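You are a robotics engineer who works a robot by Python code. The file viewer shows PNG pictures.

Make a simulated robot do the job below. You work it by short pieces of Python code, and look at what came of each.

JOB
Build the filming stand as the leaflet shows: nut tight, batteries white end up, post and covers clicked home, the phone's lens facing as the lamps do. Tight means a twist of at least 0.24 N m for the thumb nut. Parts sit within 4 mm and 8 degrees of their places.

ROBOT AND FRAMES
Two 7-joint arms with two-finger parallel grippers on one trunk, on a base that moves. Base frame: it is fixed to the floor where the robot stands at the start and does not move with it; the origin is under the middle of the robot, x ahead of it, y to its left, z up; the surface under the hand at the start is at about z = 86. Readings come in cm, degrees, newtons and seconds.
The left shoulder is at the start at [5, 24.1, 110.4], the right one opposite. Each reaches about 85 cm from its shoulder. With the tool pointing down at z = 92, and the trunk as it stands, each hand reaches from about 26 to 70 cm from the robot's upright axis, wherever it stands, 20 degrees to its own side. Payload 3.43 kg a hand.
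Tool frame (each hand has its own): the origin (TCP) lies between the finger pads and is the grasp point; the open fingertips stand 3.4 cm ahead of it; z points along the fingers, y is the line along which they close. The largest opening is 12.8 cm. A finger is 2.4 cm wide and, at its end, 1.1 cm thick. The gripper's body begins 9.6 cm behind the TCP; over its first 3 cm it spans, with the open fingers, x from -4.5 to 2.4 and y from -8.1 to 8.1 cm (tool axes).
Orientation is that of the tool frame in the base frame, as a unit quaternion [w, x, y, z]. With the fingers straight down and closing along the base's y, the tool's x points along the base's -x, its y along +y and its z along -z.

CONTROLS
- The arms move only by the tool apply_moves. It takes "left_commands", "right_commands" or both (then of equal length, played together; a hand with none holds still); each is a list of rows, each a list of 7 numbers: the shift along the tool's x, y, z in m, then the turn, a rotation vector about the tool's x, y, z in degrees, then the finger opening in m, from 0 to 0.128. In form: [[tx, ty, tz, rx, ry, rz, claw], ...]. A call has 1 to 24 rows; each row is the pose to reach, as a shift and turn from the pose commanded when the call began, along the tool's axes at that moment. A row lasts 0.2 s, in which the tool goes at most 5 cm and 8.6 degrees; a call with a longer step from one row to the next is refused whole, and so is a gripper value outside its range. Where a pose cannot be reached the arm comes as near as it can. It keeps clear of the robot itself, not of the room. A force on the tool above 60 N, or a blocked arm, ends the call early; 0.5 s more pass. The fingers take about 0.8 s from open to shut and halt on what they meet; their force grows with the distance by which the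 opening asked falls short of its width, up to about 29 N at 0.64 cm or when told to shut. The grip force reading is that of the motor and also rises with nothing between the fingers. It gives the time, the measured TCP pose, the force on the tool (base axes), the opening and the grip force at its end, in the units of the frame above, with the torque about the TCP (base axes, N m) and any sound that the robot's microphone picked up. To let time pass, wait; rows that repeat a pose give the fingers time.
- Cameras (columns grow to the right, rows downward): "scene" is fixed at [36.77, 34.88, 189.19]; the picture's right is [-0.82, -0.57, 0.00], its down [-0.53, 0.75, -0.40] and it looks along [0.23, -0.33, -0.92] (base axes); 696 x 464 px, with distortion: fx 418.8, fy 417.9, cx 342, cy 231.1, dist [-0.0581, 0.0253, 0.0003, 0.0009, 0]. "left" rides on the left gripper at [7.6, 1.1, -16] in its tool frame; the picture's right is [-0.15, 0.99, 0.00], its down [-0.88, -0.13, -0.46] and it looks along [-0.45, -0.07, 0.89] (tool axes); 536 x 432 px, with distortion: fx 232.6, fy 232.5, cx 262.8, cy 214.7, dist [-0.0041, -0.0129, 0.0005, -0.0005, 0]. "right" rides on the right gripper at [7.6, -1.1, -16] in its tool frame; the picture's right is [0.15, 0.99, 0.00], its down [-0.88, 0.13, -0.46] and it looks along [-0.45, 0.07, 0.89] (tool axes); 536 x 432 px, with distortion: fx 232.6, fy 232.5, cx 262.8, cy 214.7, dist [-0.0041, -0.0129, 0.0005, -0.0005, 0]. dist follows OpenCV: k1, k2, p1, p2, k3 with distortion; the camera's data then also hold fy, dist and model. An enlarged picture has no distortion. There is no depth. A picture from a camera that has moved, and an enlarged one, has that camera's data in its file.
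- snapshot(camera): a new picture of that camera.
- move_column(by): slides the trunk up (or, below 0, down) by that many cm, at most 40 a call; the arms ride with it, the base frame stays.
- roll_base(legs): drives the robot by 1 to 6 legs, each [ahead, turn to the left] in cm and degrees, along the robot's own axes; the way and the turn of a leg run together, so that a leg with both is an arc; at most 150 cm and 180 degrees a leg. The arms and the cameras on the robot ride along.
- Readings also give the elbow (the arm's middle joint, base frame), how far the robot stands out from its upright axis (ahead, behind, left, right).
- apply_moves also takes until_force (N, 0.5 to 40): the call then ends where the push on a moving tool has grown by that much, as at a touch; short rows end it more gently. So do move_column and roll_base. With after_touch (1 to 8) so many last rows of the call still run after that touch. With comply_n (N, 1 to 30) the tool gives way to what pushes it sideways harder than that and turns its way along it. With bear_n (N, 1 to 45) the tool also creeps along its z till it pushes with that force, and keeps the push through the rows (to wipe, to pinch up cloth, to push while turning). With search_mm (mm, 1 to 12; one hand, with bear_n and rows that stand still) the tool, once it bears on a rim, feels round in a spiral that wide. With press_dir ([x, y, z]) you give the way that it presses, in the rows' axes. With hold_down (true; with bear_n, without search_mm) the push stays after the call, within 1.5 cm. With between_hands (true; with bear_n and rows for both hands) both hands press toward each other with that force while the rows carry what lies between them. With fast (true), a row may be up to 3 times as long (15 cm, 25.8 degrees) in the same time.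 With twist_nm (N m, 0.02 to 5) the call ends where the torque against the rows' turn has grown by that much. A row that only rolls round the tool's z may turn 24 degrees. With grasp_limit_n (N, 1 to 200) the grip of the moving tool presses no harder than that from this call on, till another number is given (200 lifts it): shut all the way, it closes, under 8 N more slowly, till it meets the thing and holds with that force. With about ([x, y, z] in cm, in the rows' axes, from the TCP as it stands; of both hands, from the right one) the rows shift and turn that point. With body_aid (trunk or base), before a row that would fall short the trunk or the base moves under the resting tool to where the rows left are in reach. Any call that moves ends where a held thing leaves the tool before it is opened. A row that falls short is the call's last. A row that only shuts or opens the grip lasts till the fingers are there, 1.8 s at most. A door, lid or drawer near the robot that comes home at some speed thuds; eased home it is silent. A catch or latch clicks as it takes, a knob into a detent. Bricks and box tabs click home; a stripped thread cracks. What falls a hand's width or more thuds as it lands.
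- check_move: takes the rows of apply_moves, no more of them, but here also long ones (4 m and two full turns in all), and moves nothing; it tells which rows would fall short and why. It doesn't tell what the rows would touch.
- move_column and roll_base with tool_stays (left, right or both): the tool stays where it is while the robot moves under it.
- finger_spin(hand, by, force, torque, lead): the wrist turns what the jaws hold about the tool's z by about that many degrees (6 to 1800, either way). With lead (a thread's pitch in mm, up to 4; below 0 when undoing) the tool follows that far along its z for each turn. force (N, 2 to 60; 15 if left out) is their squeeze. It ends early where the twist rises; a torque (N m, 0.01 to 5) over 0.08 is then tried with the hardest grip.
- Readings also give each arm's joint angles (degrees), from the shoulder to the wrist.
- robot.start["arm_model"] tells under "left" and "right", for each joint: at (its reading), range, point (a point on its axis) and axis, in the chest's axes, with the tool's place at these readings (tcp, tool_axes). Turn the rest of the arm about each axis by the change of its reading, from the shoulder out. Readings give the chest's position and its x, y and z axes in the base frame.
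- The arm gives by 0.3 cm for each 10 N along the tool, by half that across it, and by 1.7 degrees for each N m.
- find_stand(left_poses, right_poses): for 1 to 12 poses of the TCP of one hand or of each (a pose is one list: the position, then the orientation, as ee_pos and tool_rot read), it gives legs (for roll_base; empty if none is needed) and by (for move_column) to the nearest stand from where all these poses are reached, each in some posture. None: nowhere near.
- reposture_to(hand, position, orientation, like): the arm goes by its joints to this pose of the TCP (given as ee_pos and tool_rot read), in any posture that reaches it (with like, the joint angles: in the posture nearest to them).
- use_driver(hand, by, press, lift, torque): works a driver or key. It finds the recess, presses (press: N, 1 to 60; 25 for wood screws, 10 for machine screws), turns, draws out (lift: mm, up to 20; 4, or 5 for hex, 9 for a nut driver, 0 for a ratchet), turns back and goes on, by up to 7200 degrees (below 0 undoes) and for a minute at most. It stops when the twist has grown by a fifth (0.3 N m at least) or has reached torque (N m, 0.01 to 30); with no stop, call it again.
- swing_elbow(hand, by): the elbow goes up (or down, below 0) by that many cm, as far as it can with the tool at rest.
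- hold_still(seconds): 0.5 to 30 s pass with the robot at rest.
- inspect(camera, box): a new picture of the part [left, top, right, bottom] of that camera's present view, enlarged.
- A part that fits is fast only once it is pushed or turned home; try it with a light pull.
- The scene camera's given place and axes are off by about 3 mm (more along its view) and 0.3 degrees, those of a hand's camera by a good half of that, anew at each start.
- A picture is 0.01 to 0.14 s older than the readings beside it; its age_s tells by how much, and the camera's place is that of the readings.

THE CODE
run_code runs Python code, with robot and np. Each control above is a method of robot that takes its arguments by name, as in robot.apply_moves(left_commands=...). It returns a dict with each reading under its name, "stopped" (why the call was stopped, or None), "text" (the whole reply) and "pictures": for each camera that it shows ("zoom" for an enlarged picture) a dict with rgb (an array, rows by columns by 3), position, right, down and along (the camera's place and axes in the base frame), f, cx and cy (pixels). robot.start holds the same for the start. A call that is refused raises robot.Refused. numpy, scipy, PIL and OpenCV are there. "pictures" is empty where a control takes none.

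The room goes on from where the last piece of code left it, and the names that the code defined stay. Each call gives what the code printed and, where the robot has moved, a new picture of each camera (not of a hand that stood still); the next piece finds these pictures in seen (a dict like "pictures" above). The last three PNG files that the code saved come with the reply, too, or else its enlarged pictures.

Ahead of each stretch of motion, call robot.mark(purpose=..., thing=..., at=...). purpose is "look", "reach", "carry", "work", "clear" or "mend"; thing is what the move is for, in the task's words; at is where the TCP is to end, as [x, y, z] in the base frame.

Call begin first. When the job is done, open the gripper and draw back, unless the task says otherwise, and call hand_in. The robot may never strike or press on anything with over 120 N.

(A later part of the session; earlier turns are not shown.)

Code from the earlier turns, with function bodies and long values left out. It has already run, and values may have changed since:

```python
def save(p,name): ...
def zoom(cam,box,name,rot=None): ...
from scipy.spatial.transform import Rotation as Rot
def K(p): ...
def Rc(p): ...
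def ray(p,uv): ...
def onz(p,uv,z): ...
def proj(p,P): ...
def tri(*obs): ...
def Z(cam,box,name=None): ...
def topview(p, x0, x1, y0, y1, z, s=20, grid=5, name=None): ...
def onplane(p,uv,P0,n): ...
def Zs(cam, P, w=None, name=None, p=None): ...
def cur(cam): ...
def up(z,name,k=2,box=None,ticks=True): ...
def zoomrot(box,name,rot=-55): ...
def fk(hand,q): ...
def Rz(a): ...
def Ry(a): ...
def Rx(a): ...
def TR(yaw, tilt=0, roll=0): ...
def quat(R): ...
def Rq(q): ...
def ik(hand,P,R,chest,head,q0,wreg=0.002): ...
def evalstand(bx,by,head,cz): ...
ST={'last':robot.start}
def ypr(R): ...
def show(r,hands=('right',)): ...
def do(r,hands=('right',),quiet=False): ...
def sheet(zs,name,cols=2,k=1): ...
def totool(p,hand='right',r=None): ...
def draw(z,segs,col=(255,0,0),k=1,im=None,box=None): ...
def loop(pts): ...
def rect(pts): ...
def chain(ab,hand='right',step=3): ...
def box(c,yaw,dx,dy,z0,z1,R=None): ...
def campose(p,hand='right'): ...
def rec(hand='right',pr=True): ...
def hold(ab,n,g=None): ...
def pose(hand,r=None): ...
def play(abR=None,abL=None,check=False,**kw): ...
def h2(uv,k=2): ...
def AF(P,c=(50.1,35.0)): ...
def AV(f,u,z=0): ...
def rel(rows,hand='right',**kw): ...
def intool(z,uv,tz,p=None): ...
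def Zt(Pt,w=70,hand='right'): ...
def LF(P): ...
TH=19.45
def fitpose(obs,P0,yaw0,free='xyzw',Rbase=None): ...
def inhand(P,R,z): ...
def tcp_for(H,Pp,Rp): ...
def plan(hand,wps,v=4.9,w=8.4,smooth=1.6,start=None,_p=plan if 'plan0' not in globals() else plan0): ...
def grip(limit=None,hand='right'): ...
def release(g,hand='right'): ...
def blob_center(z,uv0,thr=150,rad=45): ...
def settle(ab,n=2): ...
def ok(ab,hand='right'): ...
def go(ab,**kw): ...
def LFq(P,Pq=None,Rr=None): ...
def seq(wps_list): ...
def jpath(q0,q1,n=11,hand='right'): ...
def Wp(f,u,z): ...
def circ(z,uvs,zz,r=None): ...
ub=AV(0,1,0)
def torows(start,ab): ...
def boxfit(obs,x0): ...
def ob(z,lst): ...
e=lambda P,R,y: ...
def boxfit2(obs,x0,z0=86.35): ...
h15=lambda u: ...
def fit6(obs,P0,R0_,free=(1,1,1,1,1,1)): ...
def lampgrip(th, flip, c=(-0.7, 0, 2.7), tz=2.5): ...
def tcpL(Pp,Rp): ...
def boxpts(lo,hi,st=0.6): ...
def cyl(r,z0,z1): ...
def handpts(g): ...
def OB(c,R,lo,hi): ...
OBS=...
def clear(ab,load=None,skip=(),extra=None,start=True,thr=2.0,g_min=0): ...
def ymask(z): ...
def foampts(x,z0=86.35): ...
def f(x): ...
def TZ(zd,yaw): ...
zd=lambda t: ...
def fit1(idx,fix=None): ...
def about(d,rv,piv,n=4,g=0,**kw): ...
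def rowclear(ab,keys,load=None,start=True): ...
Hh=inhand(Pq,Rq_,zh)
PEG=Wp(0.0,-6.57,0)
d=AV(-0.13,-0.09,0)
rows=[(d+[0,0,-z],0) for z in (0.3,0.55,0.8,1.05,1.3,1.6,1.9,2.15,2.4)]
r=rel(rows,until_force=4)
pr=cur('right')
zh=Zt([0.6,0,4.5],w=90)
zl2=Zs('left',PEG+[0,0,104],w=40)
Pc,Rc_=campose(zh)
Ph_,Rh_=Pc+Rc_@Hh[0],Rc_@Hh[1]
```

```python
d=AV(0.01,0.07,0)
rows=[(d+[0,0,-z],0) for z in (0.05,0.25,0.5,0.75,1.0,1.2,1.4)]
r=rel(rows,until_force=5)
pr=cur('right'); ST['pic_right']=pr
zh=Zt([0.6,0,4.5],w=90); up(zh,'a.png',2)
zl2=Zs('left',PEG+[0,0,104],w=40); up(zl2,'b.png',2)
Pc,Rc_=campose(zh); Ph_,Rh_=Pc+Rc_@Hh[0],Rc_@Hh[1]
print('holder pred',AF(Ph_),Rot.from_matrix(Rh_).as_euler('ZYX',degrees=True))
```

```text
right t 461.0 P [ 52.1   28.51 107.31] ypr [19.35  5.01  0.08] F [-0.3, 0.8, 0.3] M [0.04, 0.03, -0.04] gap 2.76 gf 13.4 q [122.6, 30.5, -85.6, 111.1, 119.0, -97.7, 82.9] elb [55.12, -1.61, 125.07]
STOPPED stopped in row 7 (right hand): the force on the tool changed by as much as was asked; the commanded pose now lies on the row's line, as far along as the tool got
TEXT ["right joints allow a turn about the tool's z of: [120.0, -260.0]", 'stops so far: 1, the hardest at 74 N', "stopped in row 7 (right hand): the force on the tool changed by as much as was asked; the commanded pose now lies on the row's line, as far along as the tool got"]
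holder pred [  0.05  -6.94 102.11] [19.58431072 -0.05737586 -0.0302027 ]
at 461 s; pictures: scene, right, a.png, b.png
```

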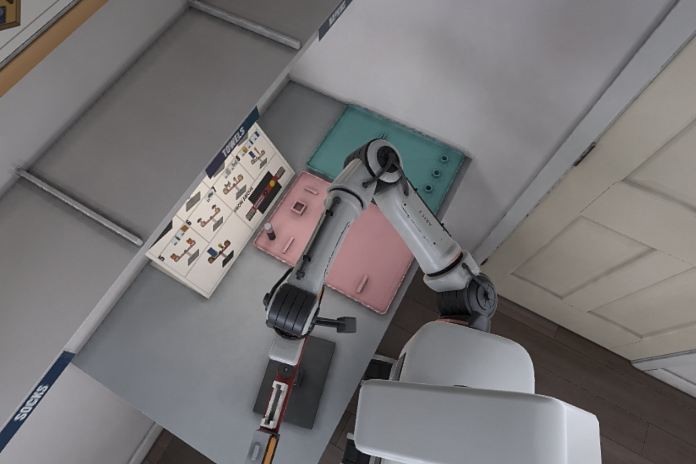

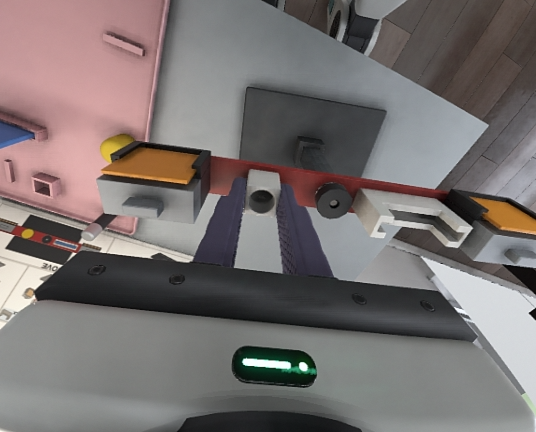

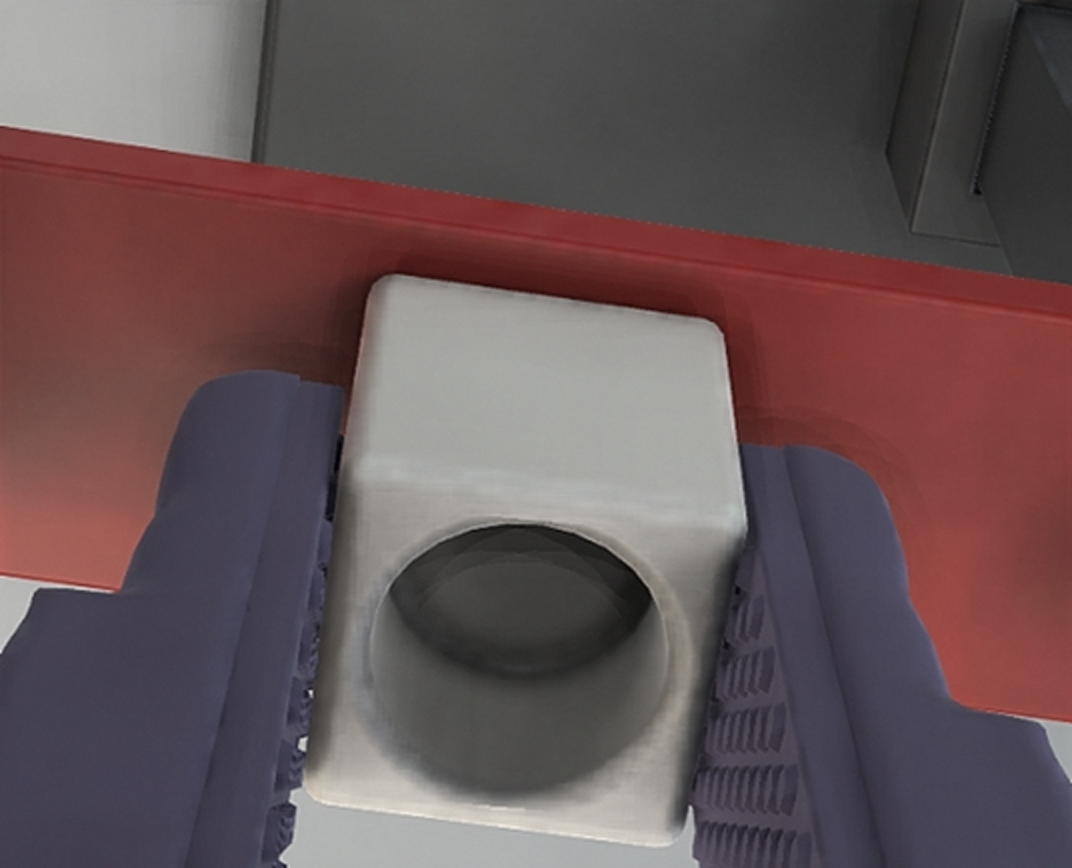

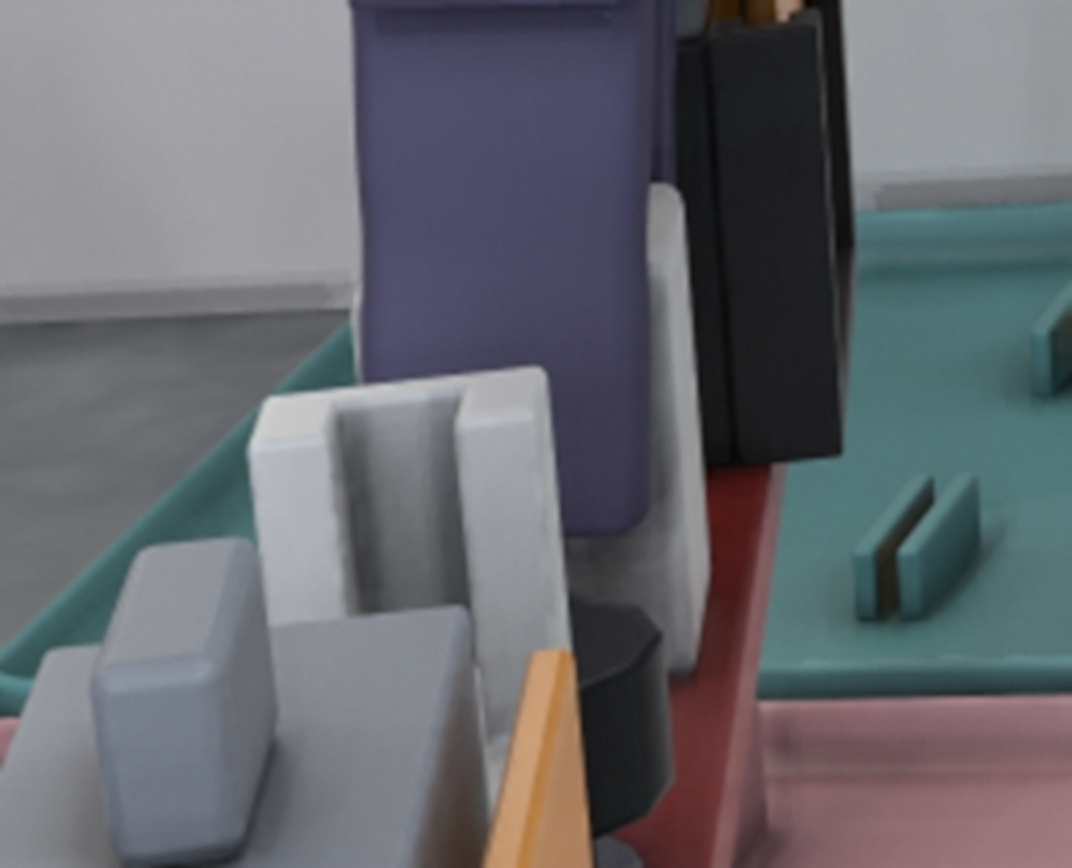

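```python
robot.mark(purpose='clear',thing='mic holder',at=[float(x) for x in pose('right')[0]+[0,0,4]])
HOLE_R=Ph_.copy()
r=release(4.0)
OBS['holder']=OB(Wp(0,-6.75,0),Rz(TH),[-1.42,-1.6,102],[1.42,1.6,105.8]); OBS.pop('pegRi',None)
pr=cur('right'); ST['pic_right']=pr
zm=Zs('right',[76.6,10,90],w=70,p=pr); up(zm,'a.png',2)
zs=Zs('scene',[76.6,10,90],w=60); up(zs,'b.png',2)
zl=Zs('left',[76.6,10,90],w=60); up(zl,'c.png',2)
```

```text
right t 461.8 P [ 52.11  28.5  107.31] ypr [19.35  5.01  0.08] F [0.1, 1.0, -0.2] M [-0.01, -0.02, -0.03] gap 3.97 gf 0.1 q [122.6, 30.5, -85.7, 111.1, 119.0, -97.7, 82.9] elb [55.12, -1.61, 125.07]
TEXT ["right joints allow a turn about the tool's z of: [120.0, -260.0]", 'stops so far: 1, the hardest at 74 N']
at 462 s; pictures: scene, right, a.png, b.png, c.png
```

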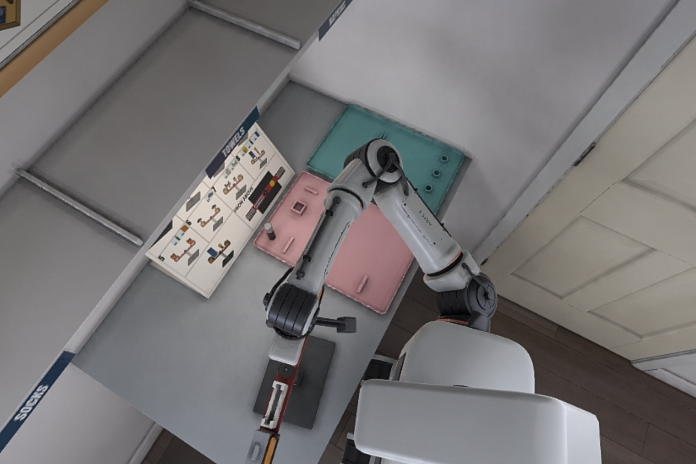

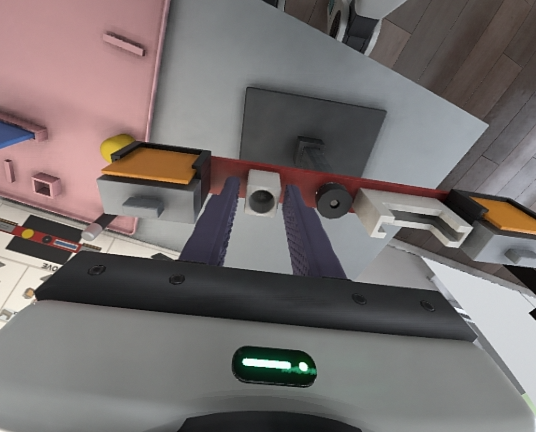

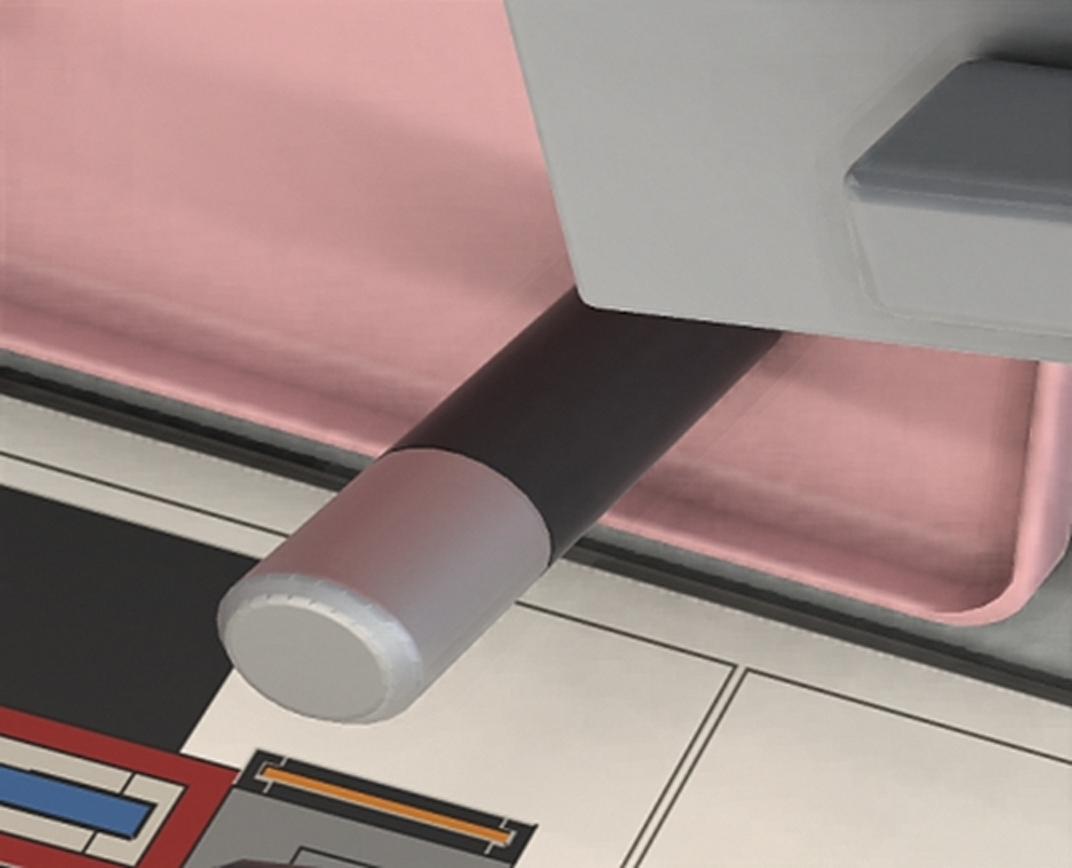

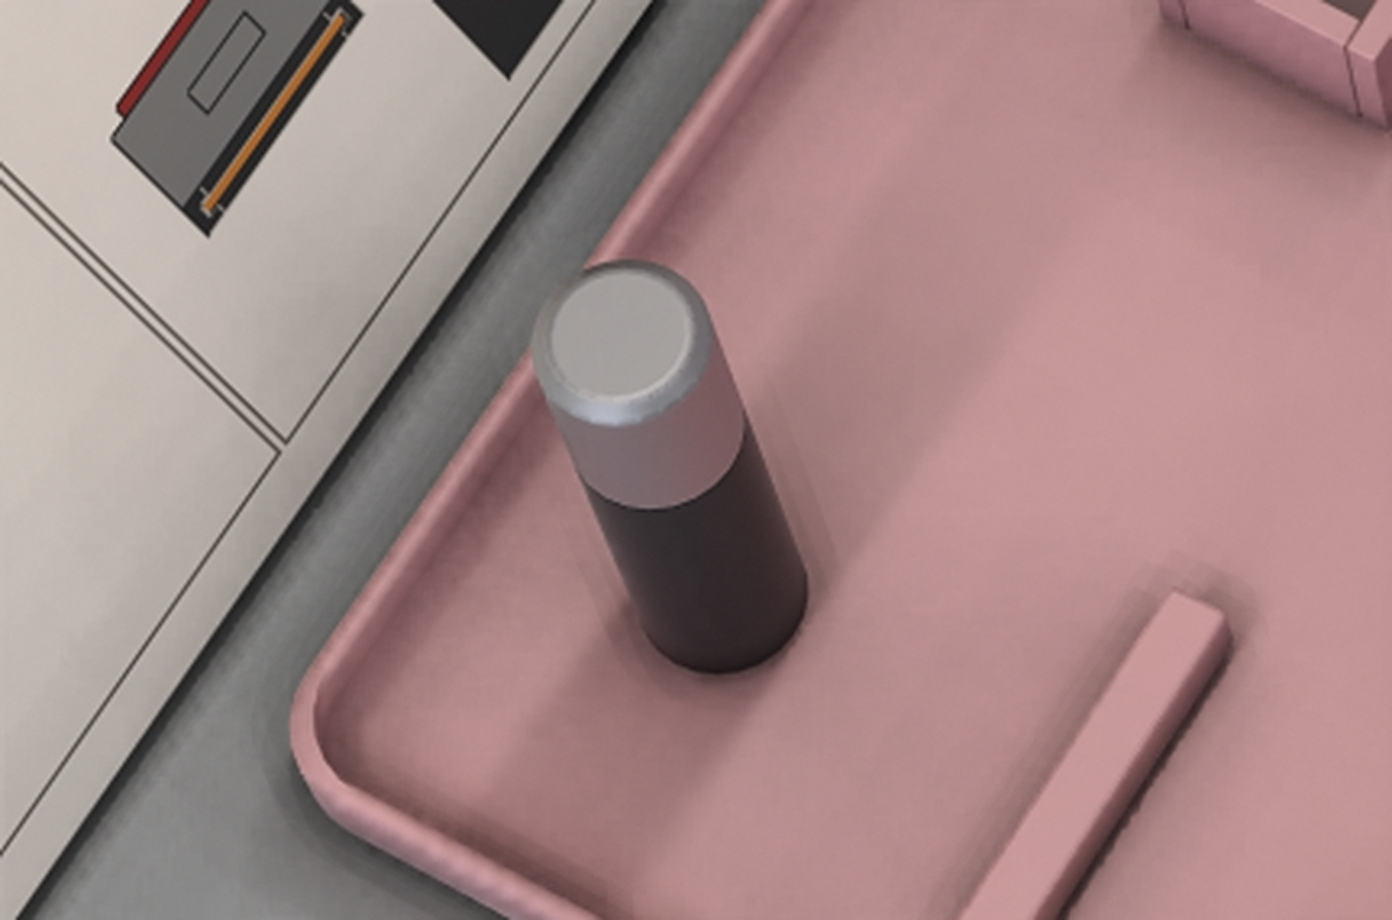

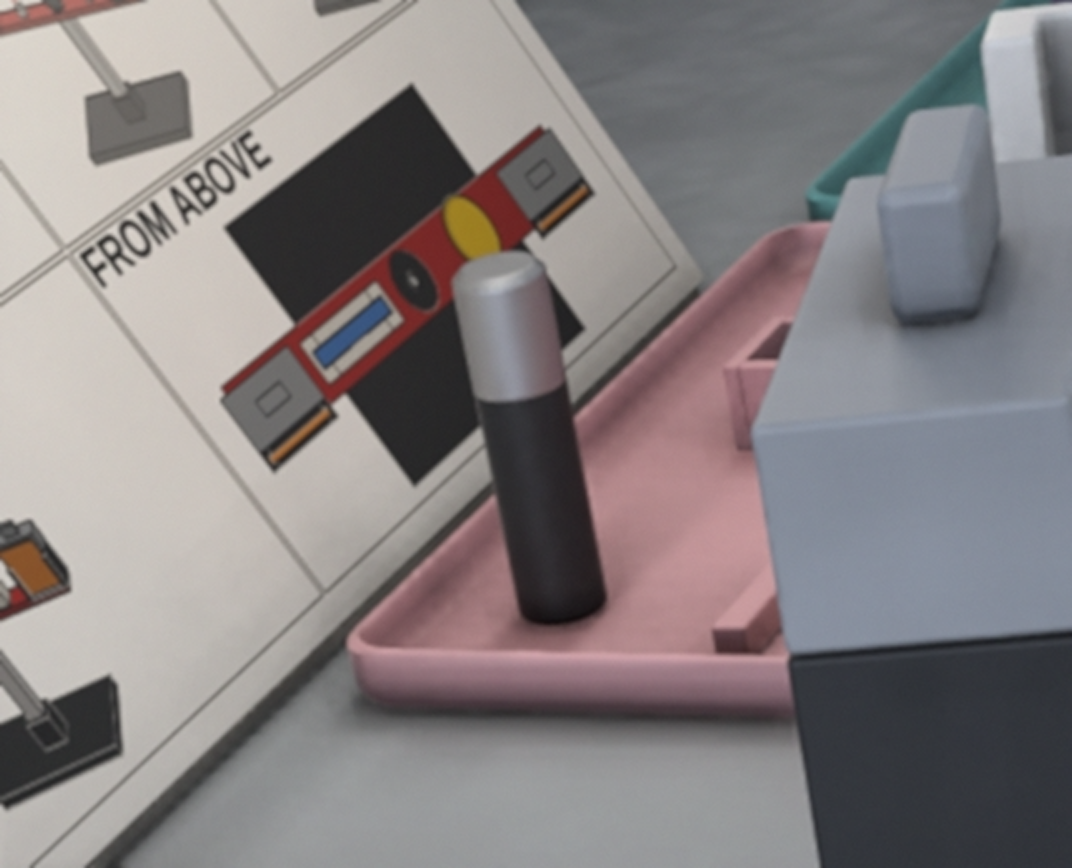

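```python
print(tri((zm,h2((306,657))),(zs,h2((621,334))),(zl,h2((498,266)))))
print(tri((zm,h2((306,657))),(zs,h2((621,334)))), tri((zm,h2((306,657))),(zl,h2((498,266)))))
print('base scene',circ(zs,[(648,640),(680,666),(720,673),(770,655),(800,620),(807,590)],86.4,0.9))
print('base left',onz(zl,h2((562,605)),86.35))
print(OBS['shelf'],OBS['wall'])
MC=np.array([76.6,10.05,0])
Rm=TR(15,10)
Pgm=MC+[0,0,92.0]-Rm@np.array([0.047,0.02,2.4])
Phm=Pgm-Rm[:,2]*3.4
print(Pgm,Pgm+Rm[:,2]*3.4,Phm,Phm+Rm[:,2]*3.4)
P,R=pose('right')
ab=plan('right',[dict(P=P+[0,0,4.0],v=2.8),dict(P=P+AV(3,0,6.5)),dict(P=P+AV(9,-5,5.0),R=TR(17,12)),dict(P=Phm+[-2.5,1.5,4.5],R=Rm),dict(P=Phm,g=4.0,v=3.5)])
rowclear(ab,['lampR','holder','shelf'])
clear(ab,thr=3.0); print(ok(ab))
```

```text
(array([76.79, 10.12, 93.68]), [0.24, 0.18, 0.11])
(array([76.52, 10.26, 94.14]), [0.17, 0.17]) (array([77.08,  9.78, 93.5 ]), [0.09, 0.09])
base scene (array([76.65447574, 10.41352401, 86.4       ]), 0.9, np.float64(0.071))
base left [76.60010099 10.41920166 86.35      ]
(array([75.5,  0. ,  0. ]), array([[ 0.99396096, -0.10973431,  0.        ],
       [ 0.10973431,  0.99396096,  0.        ],
       [ 0.        ,  0.        ,  1.        ]]), array([  0., -60., 129.]), array([ 40.,  60., 136.])) (array([ 44.8, -42.9,   0. ]), array([[ 0.99396096, -0.10973431,  0.        ],
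       [ 0.10973431,  0.99396096,  0.        ],
       [ 0.        ,  0.        ,  1.        ]]), array([-60., -20.,   0.]), array([ 80.,   0., 200.]))
[76.24733017  9.93479688 94.37170007] [76.81761645 10.08760463 91.02335371] [75.67704388  9.78198913 97.72004643] [76.24733017  9.93479688 94.37170007]
0 [ -0.27  -6.8  107.31] [19.  5.  0.] 4.0 {'lampR': [1.2, 8.6], 'holder': [0.4, 11.0], 'shelf': [22.3, 16.6]}
1 [ -0.27  -6.8  108.13] [19.  5.  0.] 4.0 {'lampR': [1.3, 9.4], 'holder': [0.4, 11.8], 'shelf': [21.9, 16.5]}
2 [  0.03  -6.8  110.4 ] [19.  5.  0.] 4.0 {'lampR': [1.8, 11.7], 'holder': [1.1, 14.1], 'shelf': [20.5, 16.2]}
3 [  2.09  -7.2  112.7 ] [19.  6.  0.] 4.0 {'lampR': [1.8, 13.9], 'holder': [3.4, 16.2], 'shelf': [17.8, 14.3]}
4 [  5.55  -9.15 113.1 ] [18.  8.  0.] 4.0 {'lampR': [3.7, 14.1], 'holder': [5.1, 16.5], 'shelf': [14.6, 11.2]}
5 [  8.39 -12.34 111.87] [17. 11. -0.] 4.0 {'lampR': [6.3, 13.0], 'holder': [7.1, 15.3], 'shelf': [12.7, 8.7]}
6 [  9.94 -16.1  109.93] [17. 12.  0.] 4.0 {'lampR': [7.4, 11.5], 'holder': [9.4, 13.9], 'shelf': [12.3, 6.7]}
7 [ 11.05 -20.04 107.75] [16. 11.  0.] 4.0 {'lampR': [8.3, 10.2], 'holder': [11.9, 12.9], 'shelf': [13.0, 4.7]}
8 [ 12.16 -23.99 105.57] [16. 11.  0.] 4.0 {'lampR': [9.3, 9.5], 'holder': [15.3, 13.4], 'shelf': [14.3, 3.2]}
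9 [ 13.27 -27.83 103.37] [15. 10.  0.] 4.0 {'lampR': [11.2, 9.5], 'holder': [18.8, 15.4], 'shelf': [16.1, 1.4]}
10 [ 14.4  -30.55 100.9 ] [15. 10.  0.] 4.0 {'lampR': [13.2, 10.3], 'holder': [21.2, 17.3], 'shelf': [18.4, 0.2]}
11 [ 15.36 -31.86  98.58] [15. 10. -0.] 4.0 {'lampR': [14.7, 11.1], 'holder': [22.5, 18.4], 'shelf': [20.7, 0.9]}
12 [ 15.72 -32.3   97.72] [15. 10. -0.] 4.0 {'lampR': [15.2, 11.5], 'holder': [23.0, 18.8], 'shelf': [21.6, 1.8]}
clearance [(0.0, 'shelf', 'body', 'row 10.25'), (0.33, 'holder', 'finger', 'row 1.50'), (1.17, 'mic', 'finger', 'row 12.00'), (1.2, 'lampR', 'finger', 'row 3.00'), (1.41, 'bar', 'finger', 'row 0.00'), (2.09, 'nut', 'finger', 'row 0.00'), (2.74, 'post', 'finger', 'row 0.00')]
True
at 462 s; pictures: scene
```

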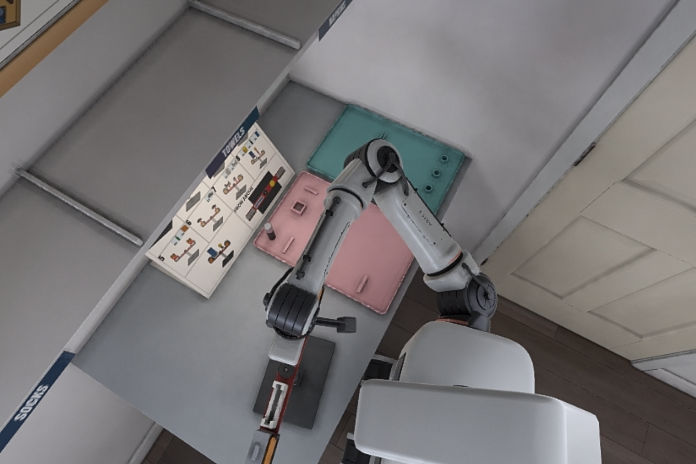

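```python
MC=np.array([76.75,10.15,0]); OBS['mic']=OB(MC,Rz(6),[-0.9,-0.9,86],[0.9,0.9,93.6])
Rm=TR(16,24)
Pgm=MC+[0,0,92.1]-Rm@np.array([0.047,0.02,2.2])
Phm=Pgm-Rm[:,2]*3.6
print(Pgm,Pgm+Rm[:,2]*3.4,Phm,Phm+Rm[:,2]*3.4)
P,R=pose('right')
ab=plan('right',[dict(P=P+[0,0,4.2],v=2.8),dict(P=P+AV(1.2,0,7.3),v=4),dict(P=P+AV(6,-3,7.0),R=TR(18,16)),dict(P=Wp(9,-22,107.5),R=Rm),dict(P=Phm+[-2.2,0.5,3.0],R=Rm),dict(P=Phm,g=4.0,v=3.5)])
rowclear(ab,['lampR','holder','shelf'])
clear(ab,thr=3.5); print(ok(ab))
```

```text
[75.93662931  9.89596372 94.12891663] [77.26596252 10.27714388 91.02286207] [74.52910003  9.49236119 97.41768028] [75.85843324  9.87354136 94.31162572]
0 [ -0.27  -6.8  107.31] [19.  5.  0.] 4.0 {'lampR': [1.2, 8.6], 'holder': [0.4, 11.0], 'shelf': [22.3, 16.6]}
1 [ -0.27  -6.8  108.18] [19.  5.  0.] 4.0 {'lampR': [1.3, 9.5], 'holder': [0.4, 11.9], 'shelf': [21.9, 16.5]}
2 [ -0.16  -6.8  110.6 ] [19.  5.  0.] 4.0 {'lampR': [1.8, 11.9], 'holder': [1.3, 14.3], 'shelf': [20.6, 16.4]}
3 [  0.93  -7.08 113.37] [19.  6.  0.] 4.0 {'lampR': [2.3, 14.6], 'holder': [4.0, 16.9], 'shelf': [18.7, 15.5]}
4 [  3.67  -8.6  114.37] [19. 11. -0.] 4.0 {'lampR': [3.2, 15.2], 'holder': [5.3, 17.5], 'shelf': [16.4, 13.5]}
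5 [  6.07 -11.67 113.21] [18. 17. -0.] 4.0 {'lampR': [4.7, 13.6], 'holder': [5.9, 15.9], 'shelf': [14.9, 12.0]}
6 [  7.29 -15.63 111.05] [17. 20. -0.] 4.0 {'lampR': [5.2, 11.2], 'holder': [7.5, 13.5], 'shelf': [14.7, 11.3]}
7 [  8.39 -19.68 108.77] [16. 22. -0.] 4.0 {'lampR': [5.6, 8.7], 'holder': [10.1, 11.4], 'shelf': [15.1, 11.0]}
8 [  9.65 -23.52 106.25] [16. 24. -0.] 4.0 {'lampR': [5.9, 6.5], 'holder': [13.2, 11.0], 'shelf': [16.0, 10.0]}
9 [ 11.07 -27.12 103.46] [16. 24.  0.] 4.0 {'lampR': [7.4, 5.2], 'holder': [16.2, 12.4], 'shelf': [17.5, 9.1]}
10 [ 12.57 -30.25 100.66] [16. 24.  0.] 4.0 {'lampR': [9.9, 5.8], 'holder': [19.0, 14.7], 'shelf': [19.5, 8.2]}
11 [ 13.99 -31.84  98.29] [16. 24.  0.] 4.0 {'lampR': [12.0, 7.1], 'holder': [20.8, 16.1], 'shelf': [21.6, 7.6]}
12 [ 14.54 -32.19  97.42] [16. 24.  0.] 4.0 {'lampR': [12.6, 7.4], 'holder': [21.3, 16.5], 'shelf': [22.4, 7.4]}
clearance [(0.35, 'holder', 'finger', 'row 1.25'), (1.16, 'mic', 'finger', 'row 12.00'), (1.25, 'lampR', 'finger', 'row 0.00'), (1.41, 'bar', 'finger', 'row 0.00'), (2.09, 'nut', 'finger', 'row 0.25'), (2.74, 'post', 'finger', 'row 0.00'), (2.96, 'handleR', 'finger', 'row 3.50')]
True
at 462 s; pictures: scene
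```

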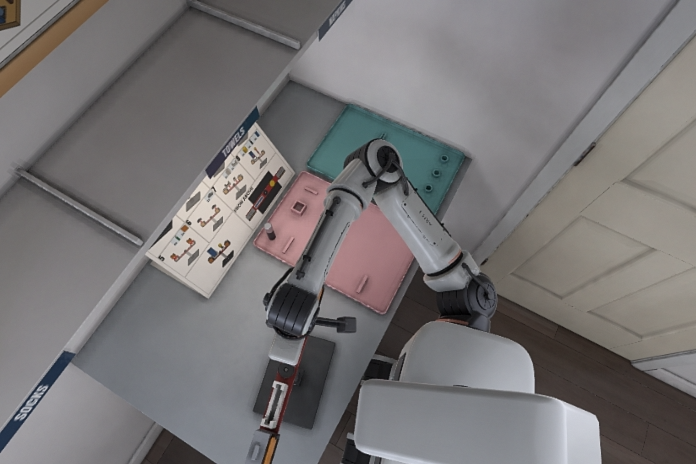

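```python
robot.mark(purpose='reach',thing='microphone',at=[float(x) for x in Pgm])
r=go(settle(ab,1))
pr=cur('right'); ST['pic_right']=pr
zm=Zs('right',MC+[0,0,90.5],w=110,p=pr); up(zm,'a.png',2)
print(Phm,campose(zm)[0],ypr(campose(zm)[1]))
```

```text
right t 464.6 P [74.72  9.34 97.26] ypr [15.85 23.9   0.05] F [-0.1, -1.1, -0.1] M [0.05, 0.02, 0.03] gap 3.97 gf 0.0 q [109.9, 68.8, -97.4, 110.6, 84.1, -80.9, 45.0] elb [49.32, -18.43, 114.44]
TEXT ["right joints allow a turn about the tool's z of: [120.0, -210.0]", 'stops so far: 1, the hardest at 74 N']
[74.52910003  9.49236119 97.41768028] [74.72921969  9.16242493 97.26245621] [15.90918    23.80976921  0.12546586]
at 465 s; pictures: scene, right, a.png
```

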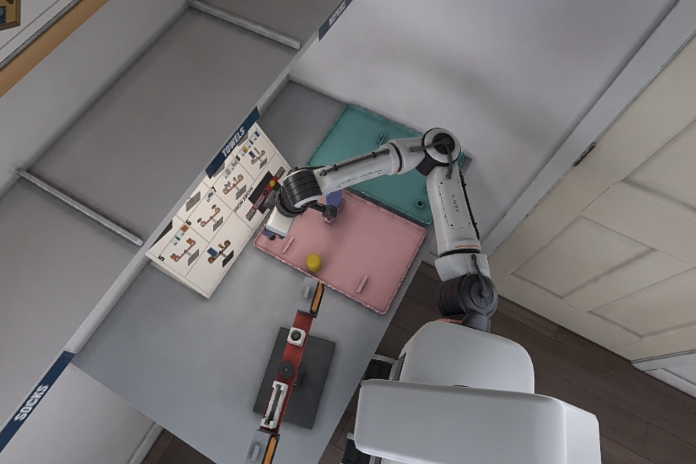

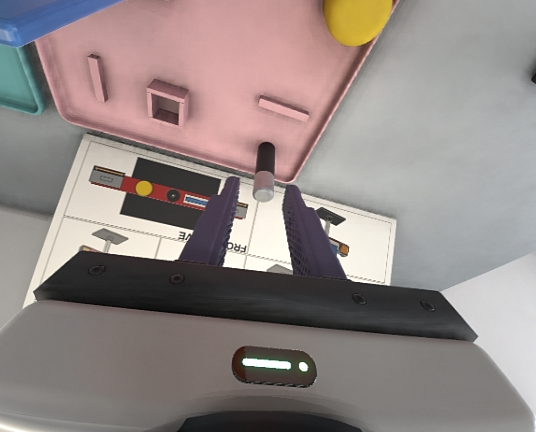

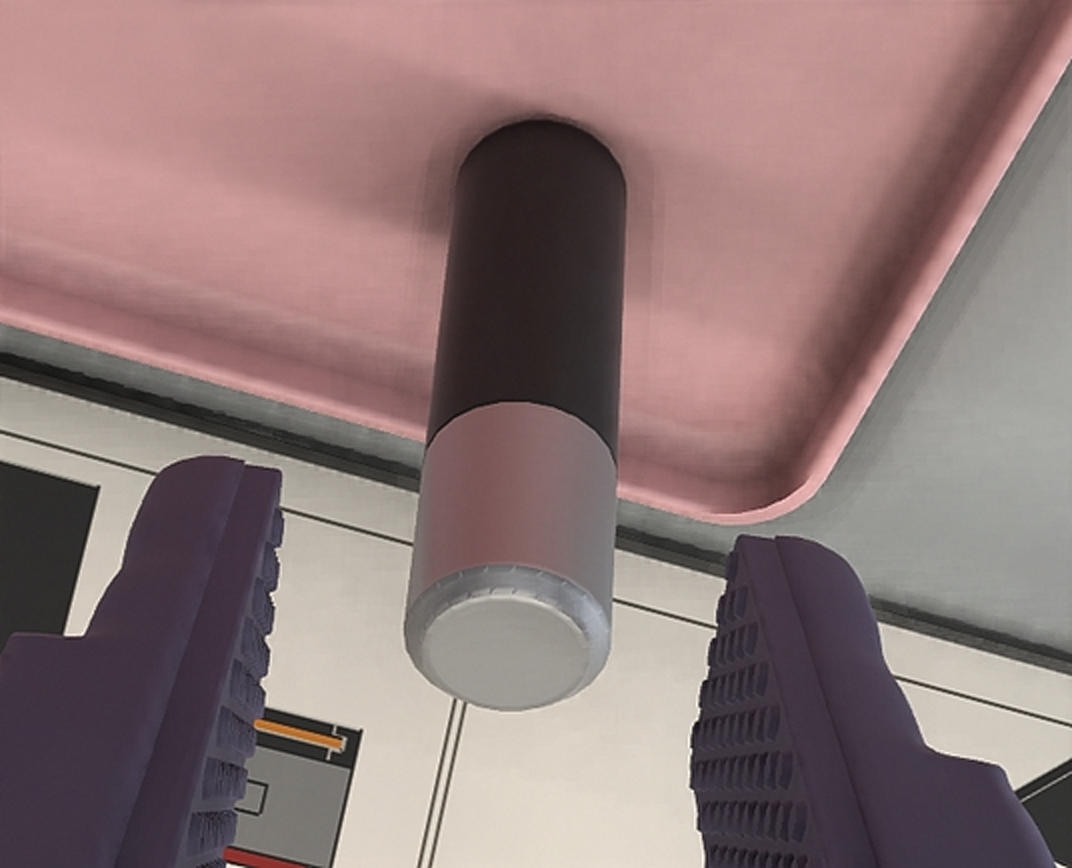

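```python
b=circ(zm,[(458,180),(475,145),(510,124),(545,119),(590,134),(620,168),(626,190)],86.4); print(b)
b=circ(zm,[(458,180),(475,145),(510,124),(545,119),(590,134),(620,168),(626,190)],86.4,0.88); print(b)
for zz in (93.2,93.4,93.6): print(zz,onz(zm,h2((506,652)),zz).round(2), circ(zm,[(405,630),(425,588),(470,567),(520,564),(570,580),(603,615),(611,645)],zz-0.25))
for zz in (90.9,91.1,91.3): print(circ(zm,[(426,447),(450,420),(490,404),(530,402),(575,417),(605,443),(616,463)],zz))
zs=Zs('scene',Wp(0,-6.6,105.6),w=60); up(zs,'b.png',2)
```

```text
(array([76.72535935,  9.9493046 , 86.4       ]), np.float64(0.979), np.float64(0.006))
(array([76.60993668,  9.91063645, 86.4       ]), 0.88, np.float64(0.098))
93.2 [77.29 10.17 93.2 ] (array([77.34136115, 10.1906229 , 92.95      ]), np.float64(1.031), np.float64(0.013))
93.4 [77.09 10.1  93.4 ] (array([77.1486672 , 10.11826655, 93.15      ]), np.float64(1.018), np.float64(0.013))
93.6 [76.9  10.02 93.6 ] (array([76.95597324, 10.0459102 , 93.35      ]), np.float64(1.005), np.float64(0.013))
(array([77.08809118, 10.08368971, 90.9       ]), np.float64(1.042), np.float64(0.006))
(array([76.92030928, 10.02082007, 91.1       ]), np.float64(1.031), np.float64(0.006))
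(array([76.75252738,  9.95795042, 91.3       ]), np.float64(1.019), np.float64(0.006))
at 465 s; pictures: b.png
```

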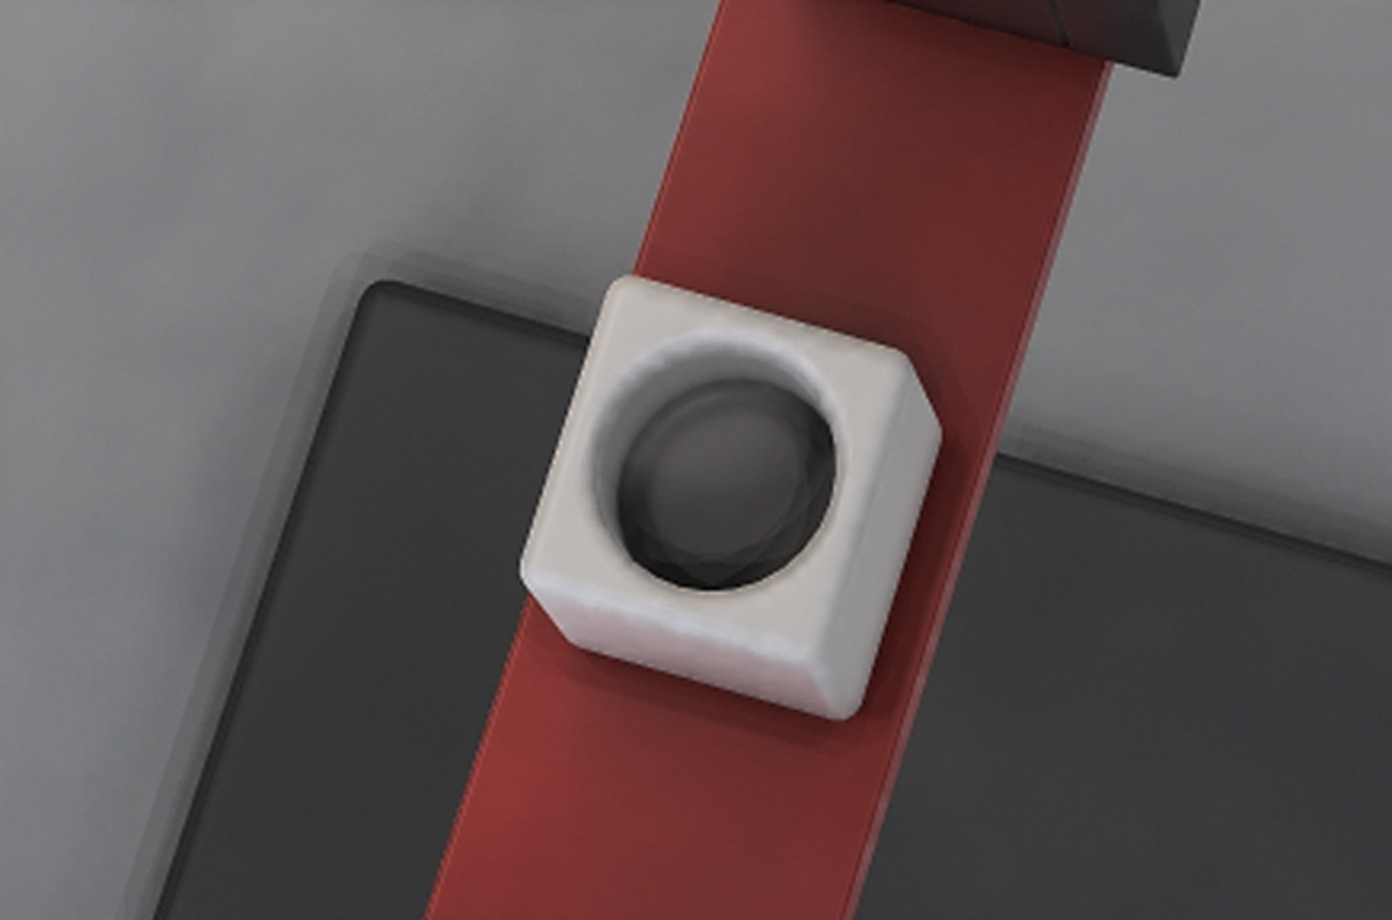

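```python
MC=np.array([76.73,9.95,0]); OBS['mic']=OB(MC,Rz(16),[-1,-1,86],[1,1,93.8])
Pgm=MC+[0,0,92.2]-Rm@np.array([0.047,0.02,2.2])
P,R=pose('right'); Pc=campose(zm)[0]; Pest=Pc+0.55*(Phm-Pc)
ab=plan('right',[dict(P=P+(Pgm-Pest),R=Rm,g=3.6,v=2.2)])
clear(ab,thr=3)
r=go(settle(ab,1))
pr=cur('right'); ST['pic_right']=pr
zm=Zs('right',MC+[0,0,90.5],w=110,p=pr); up(zm,'a.png',2)
print(Pgm,campose(zm)[0],ypr(campose(zm)[1]))
```

```text
clearance [(0.75, 'mic', 'finger', 'row 4.00')]
right t 466.0 P [75.84  9.58 94.16] ypr [15.85 23.9   0.05] F [0.3, 0.1, 0.1] M [0.03, -0.04, 0.06] gap 3.77 gf 0.1 q [107.7, 67.9, -101.1, 109.4, 81.3, -75.7, 45.5] elb [49.91, -17.9, 113.75]
TEXT ["right joints allow a turn about the tool's z of: [120.0, -210.0]", 'stops so far: 1, the hardest at 74 N']
[75.91662931  9.69596372 94.22891663] [75.95688156  9.54390843 94.10247282] [16.00146164 23.9013309   0.03541638]
at 466 s; pictures: scene, right, a.png
```

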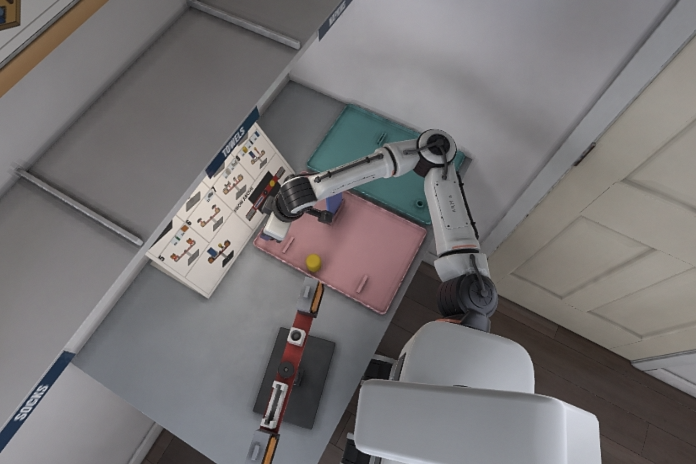

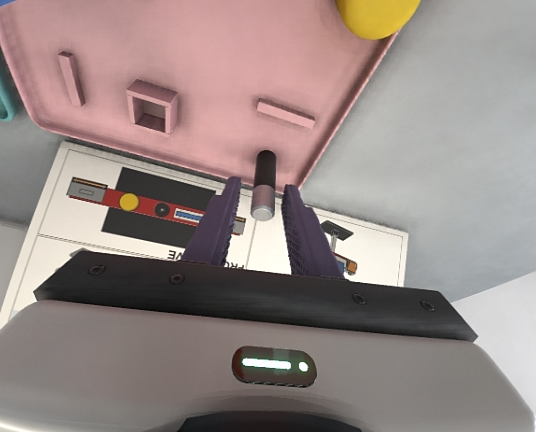

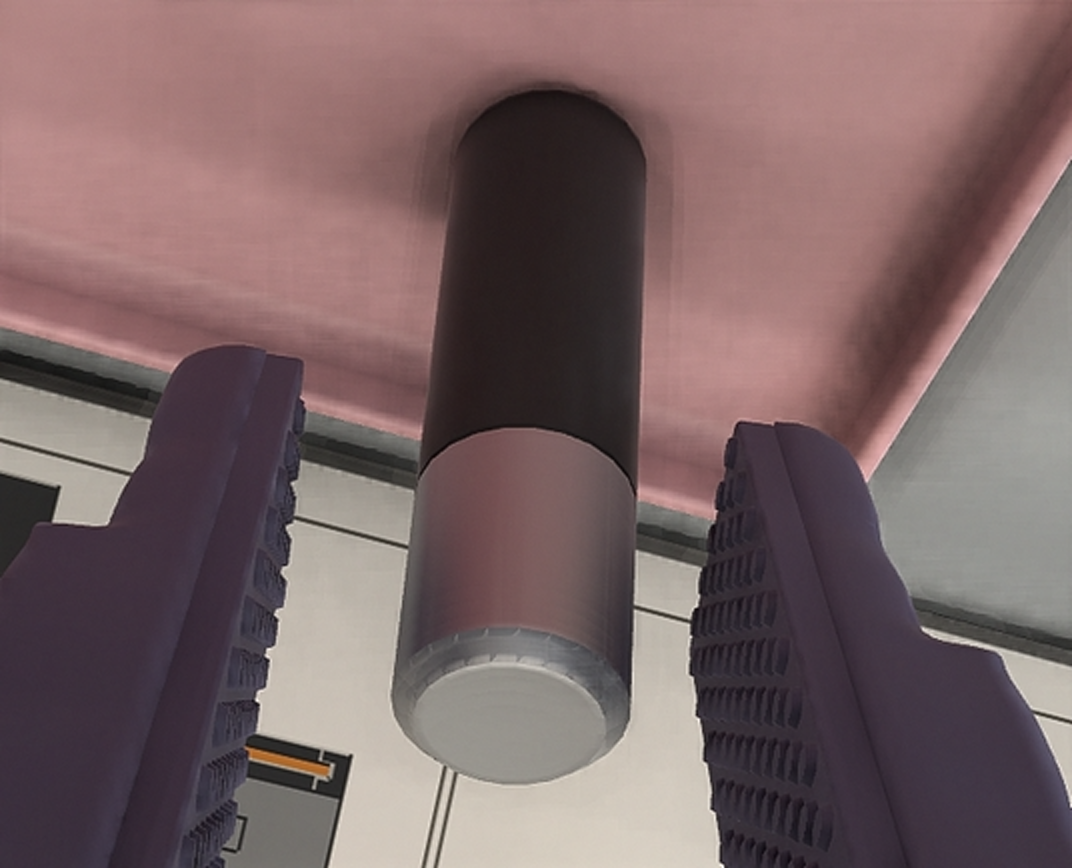

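```python
b=circ(zm,[(456,157),(475,120),(510,97),(550,90),(600,103),(635,135),(646,165)],86.4); print(b)
Pc,Rc_=campose(zm); t=Rc_.T@(np.r_[b[0][:2],92.2]-Pc); print('mic in tool',t.round(2))
dy=float(np.clip(t[1]-0.02,-0.3,0.3))*0.8
d=Rc_[:,1]*dy
r=rel([(d,3.0),(d,0),(d,0)],grasp_limit_n=12)
pr=cur('right'); ST['pic_right']=pr
zm=Zs('right',MC+[0,0,90.5],w=110,p=pr); up(zm,'a.png',2)
zl=Zs('left',MC+[0,0,90.5],w=60); up(zl,'b.png',2)
print(campose(zm)[0],ypr(campose(zm)[1]))
```

```text
(array([76.89975107,  9.9933495 , 86.4       ]), np.float64(0.986), np.float64(0.005))
mic in tool [-0.17  0.17  2.16]
right t 467.9 P [75.77  9.81 94.01] ypr [15.85 23.9   0.05] F [0.6, 0.0, -0.5] M [0.02, 0.03, 0.04] gap 1.88 gf 10.6 q [107.6, 67.7, -101.0, 109.5, 81.2, -75.7, 45.8] elb [50.16, -18.08, 113.74]
TEXT ["right joints allow a turn about the tool's z of: [120.0, -210.0]", 'stops so far: 1, the hardest at 74 N']
[75.85340529  9.68327112 94.04171171] [16.02184575 23.97763124  0.11297041]
at 468 s; pictures: scene, right, a.png, b.png
```

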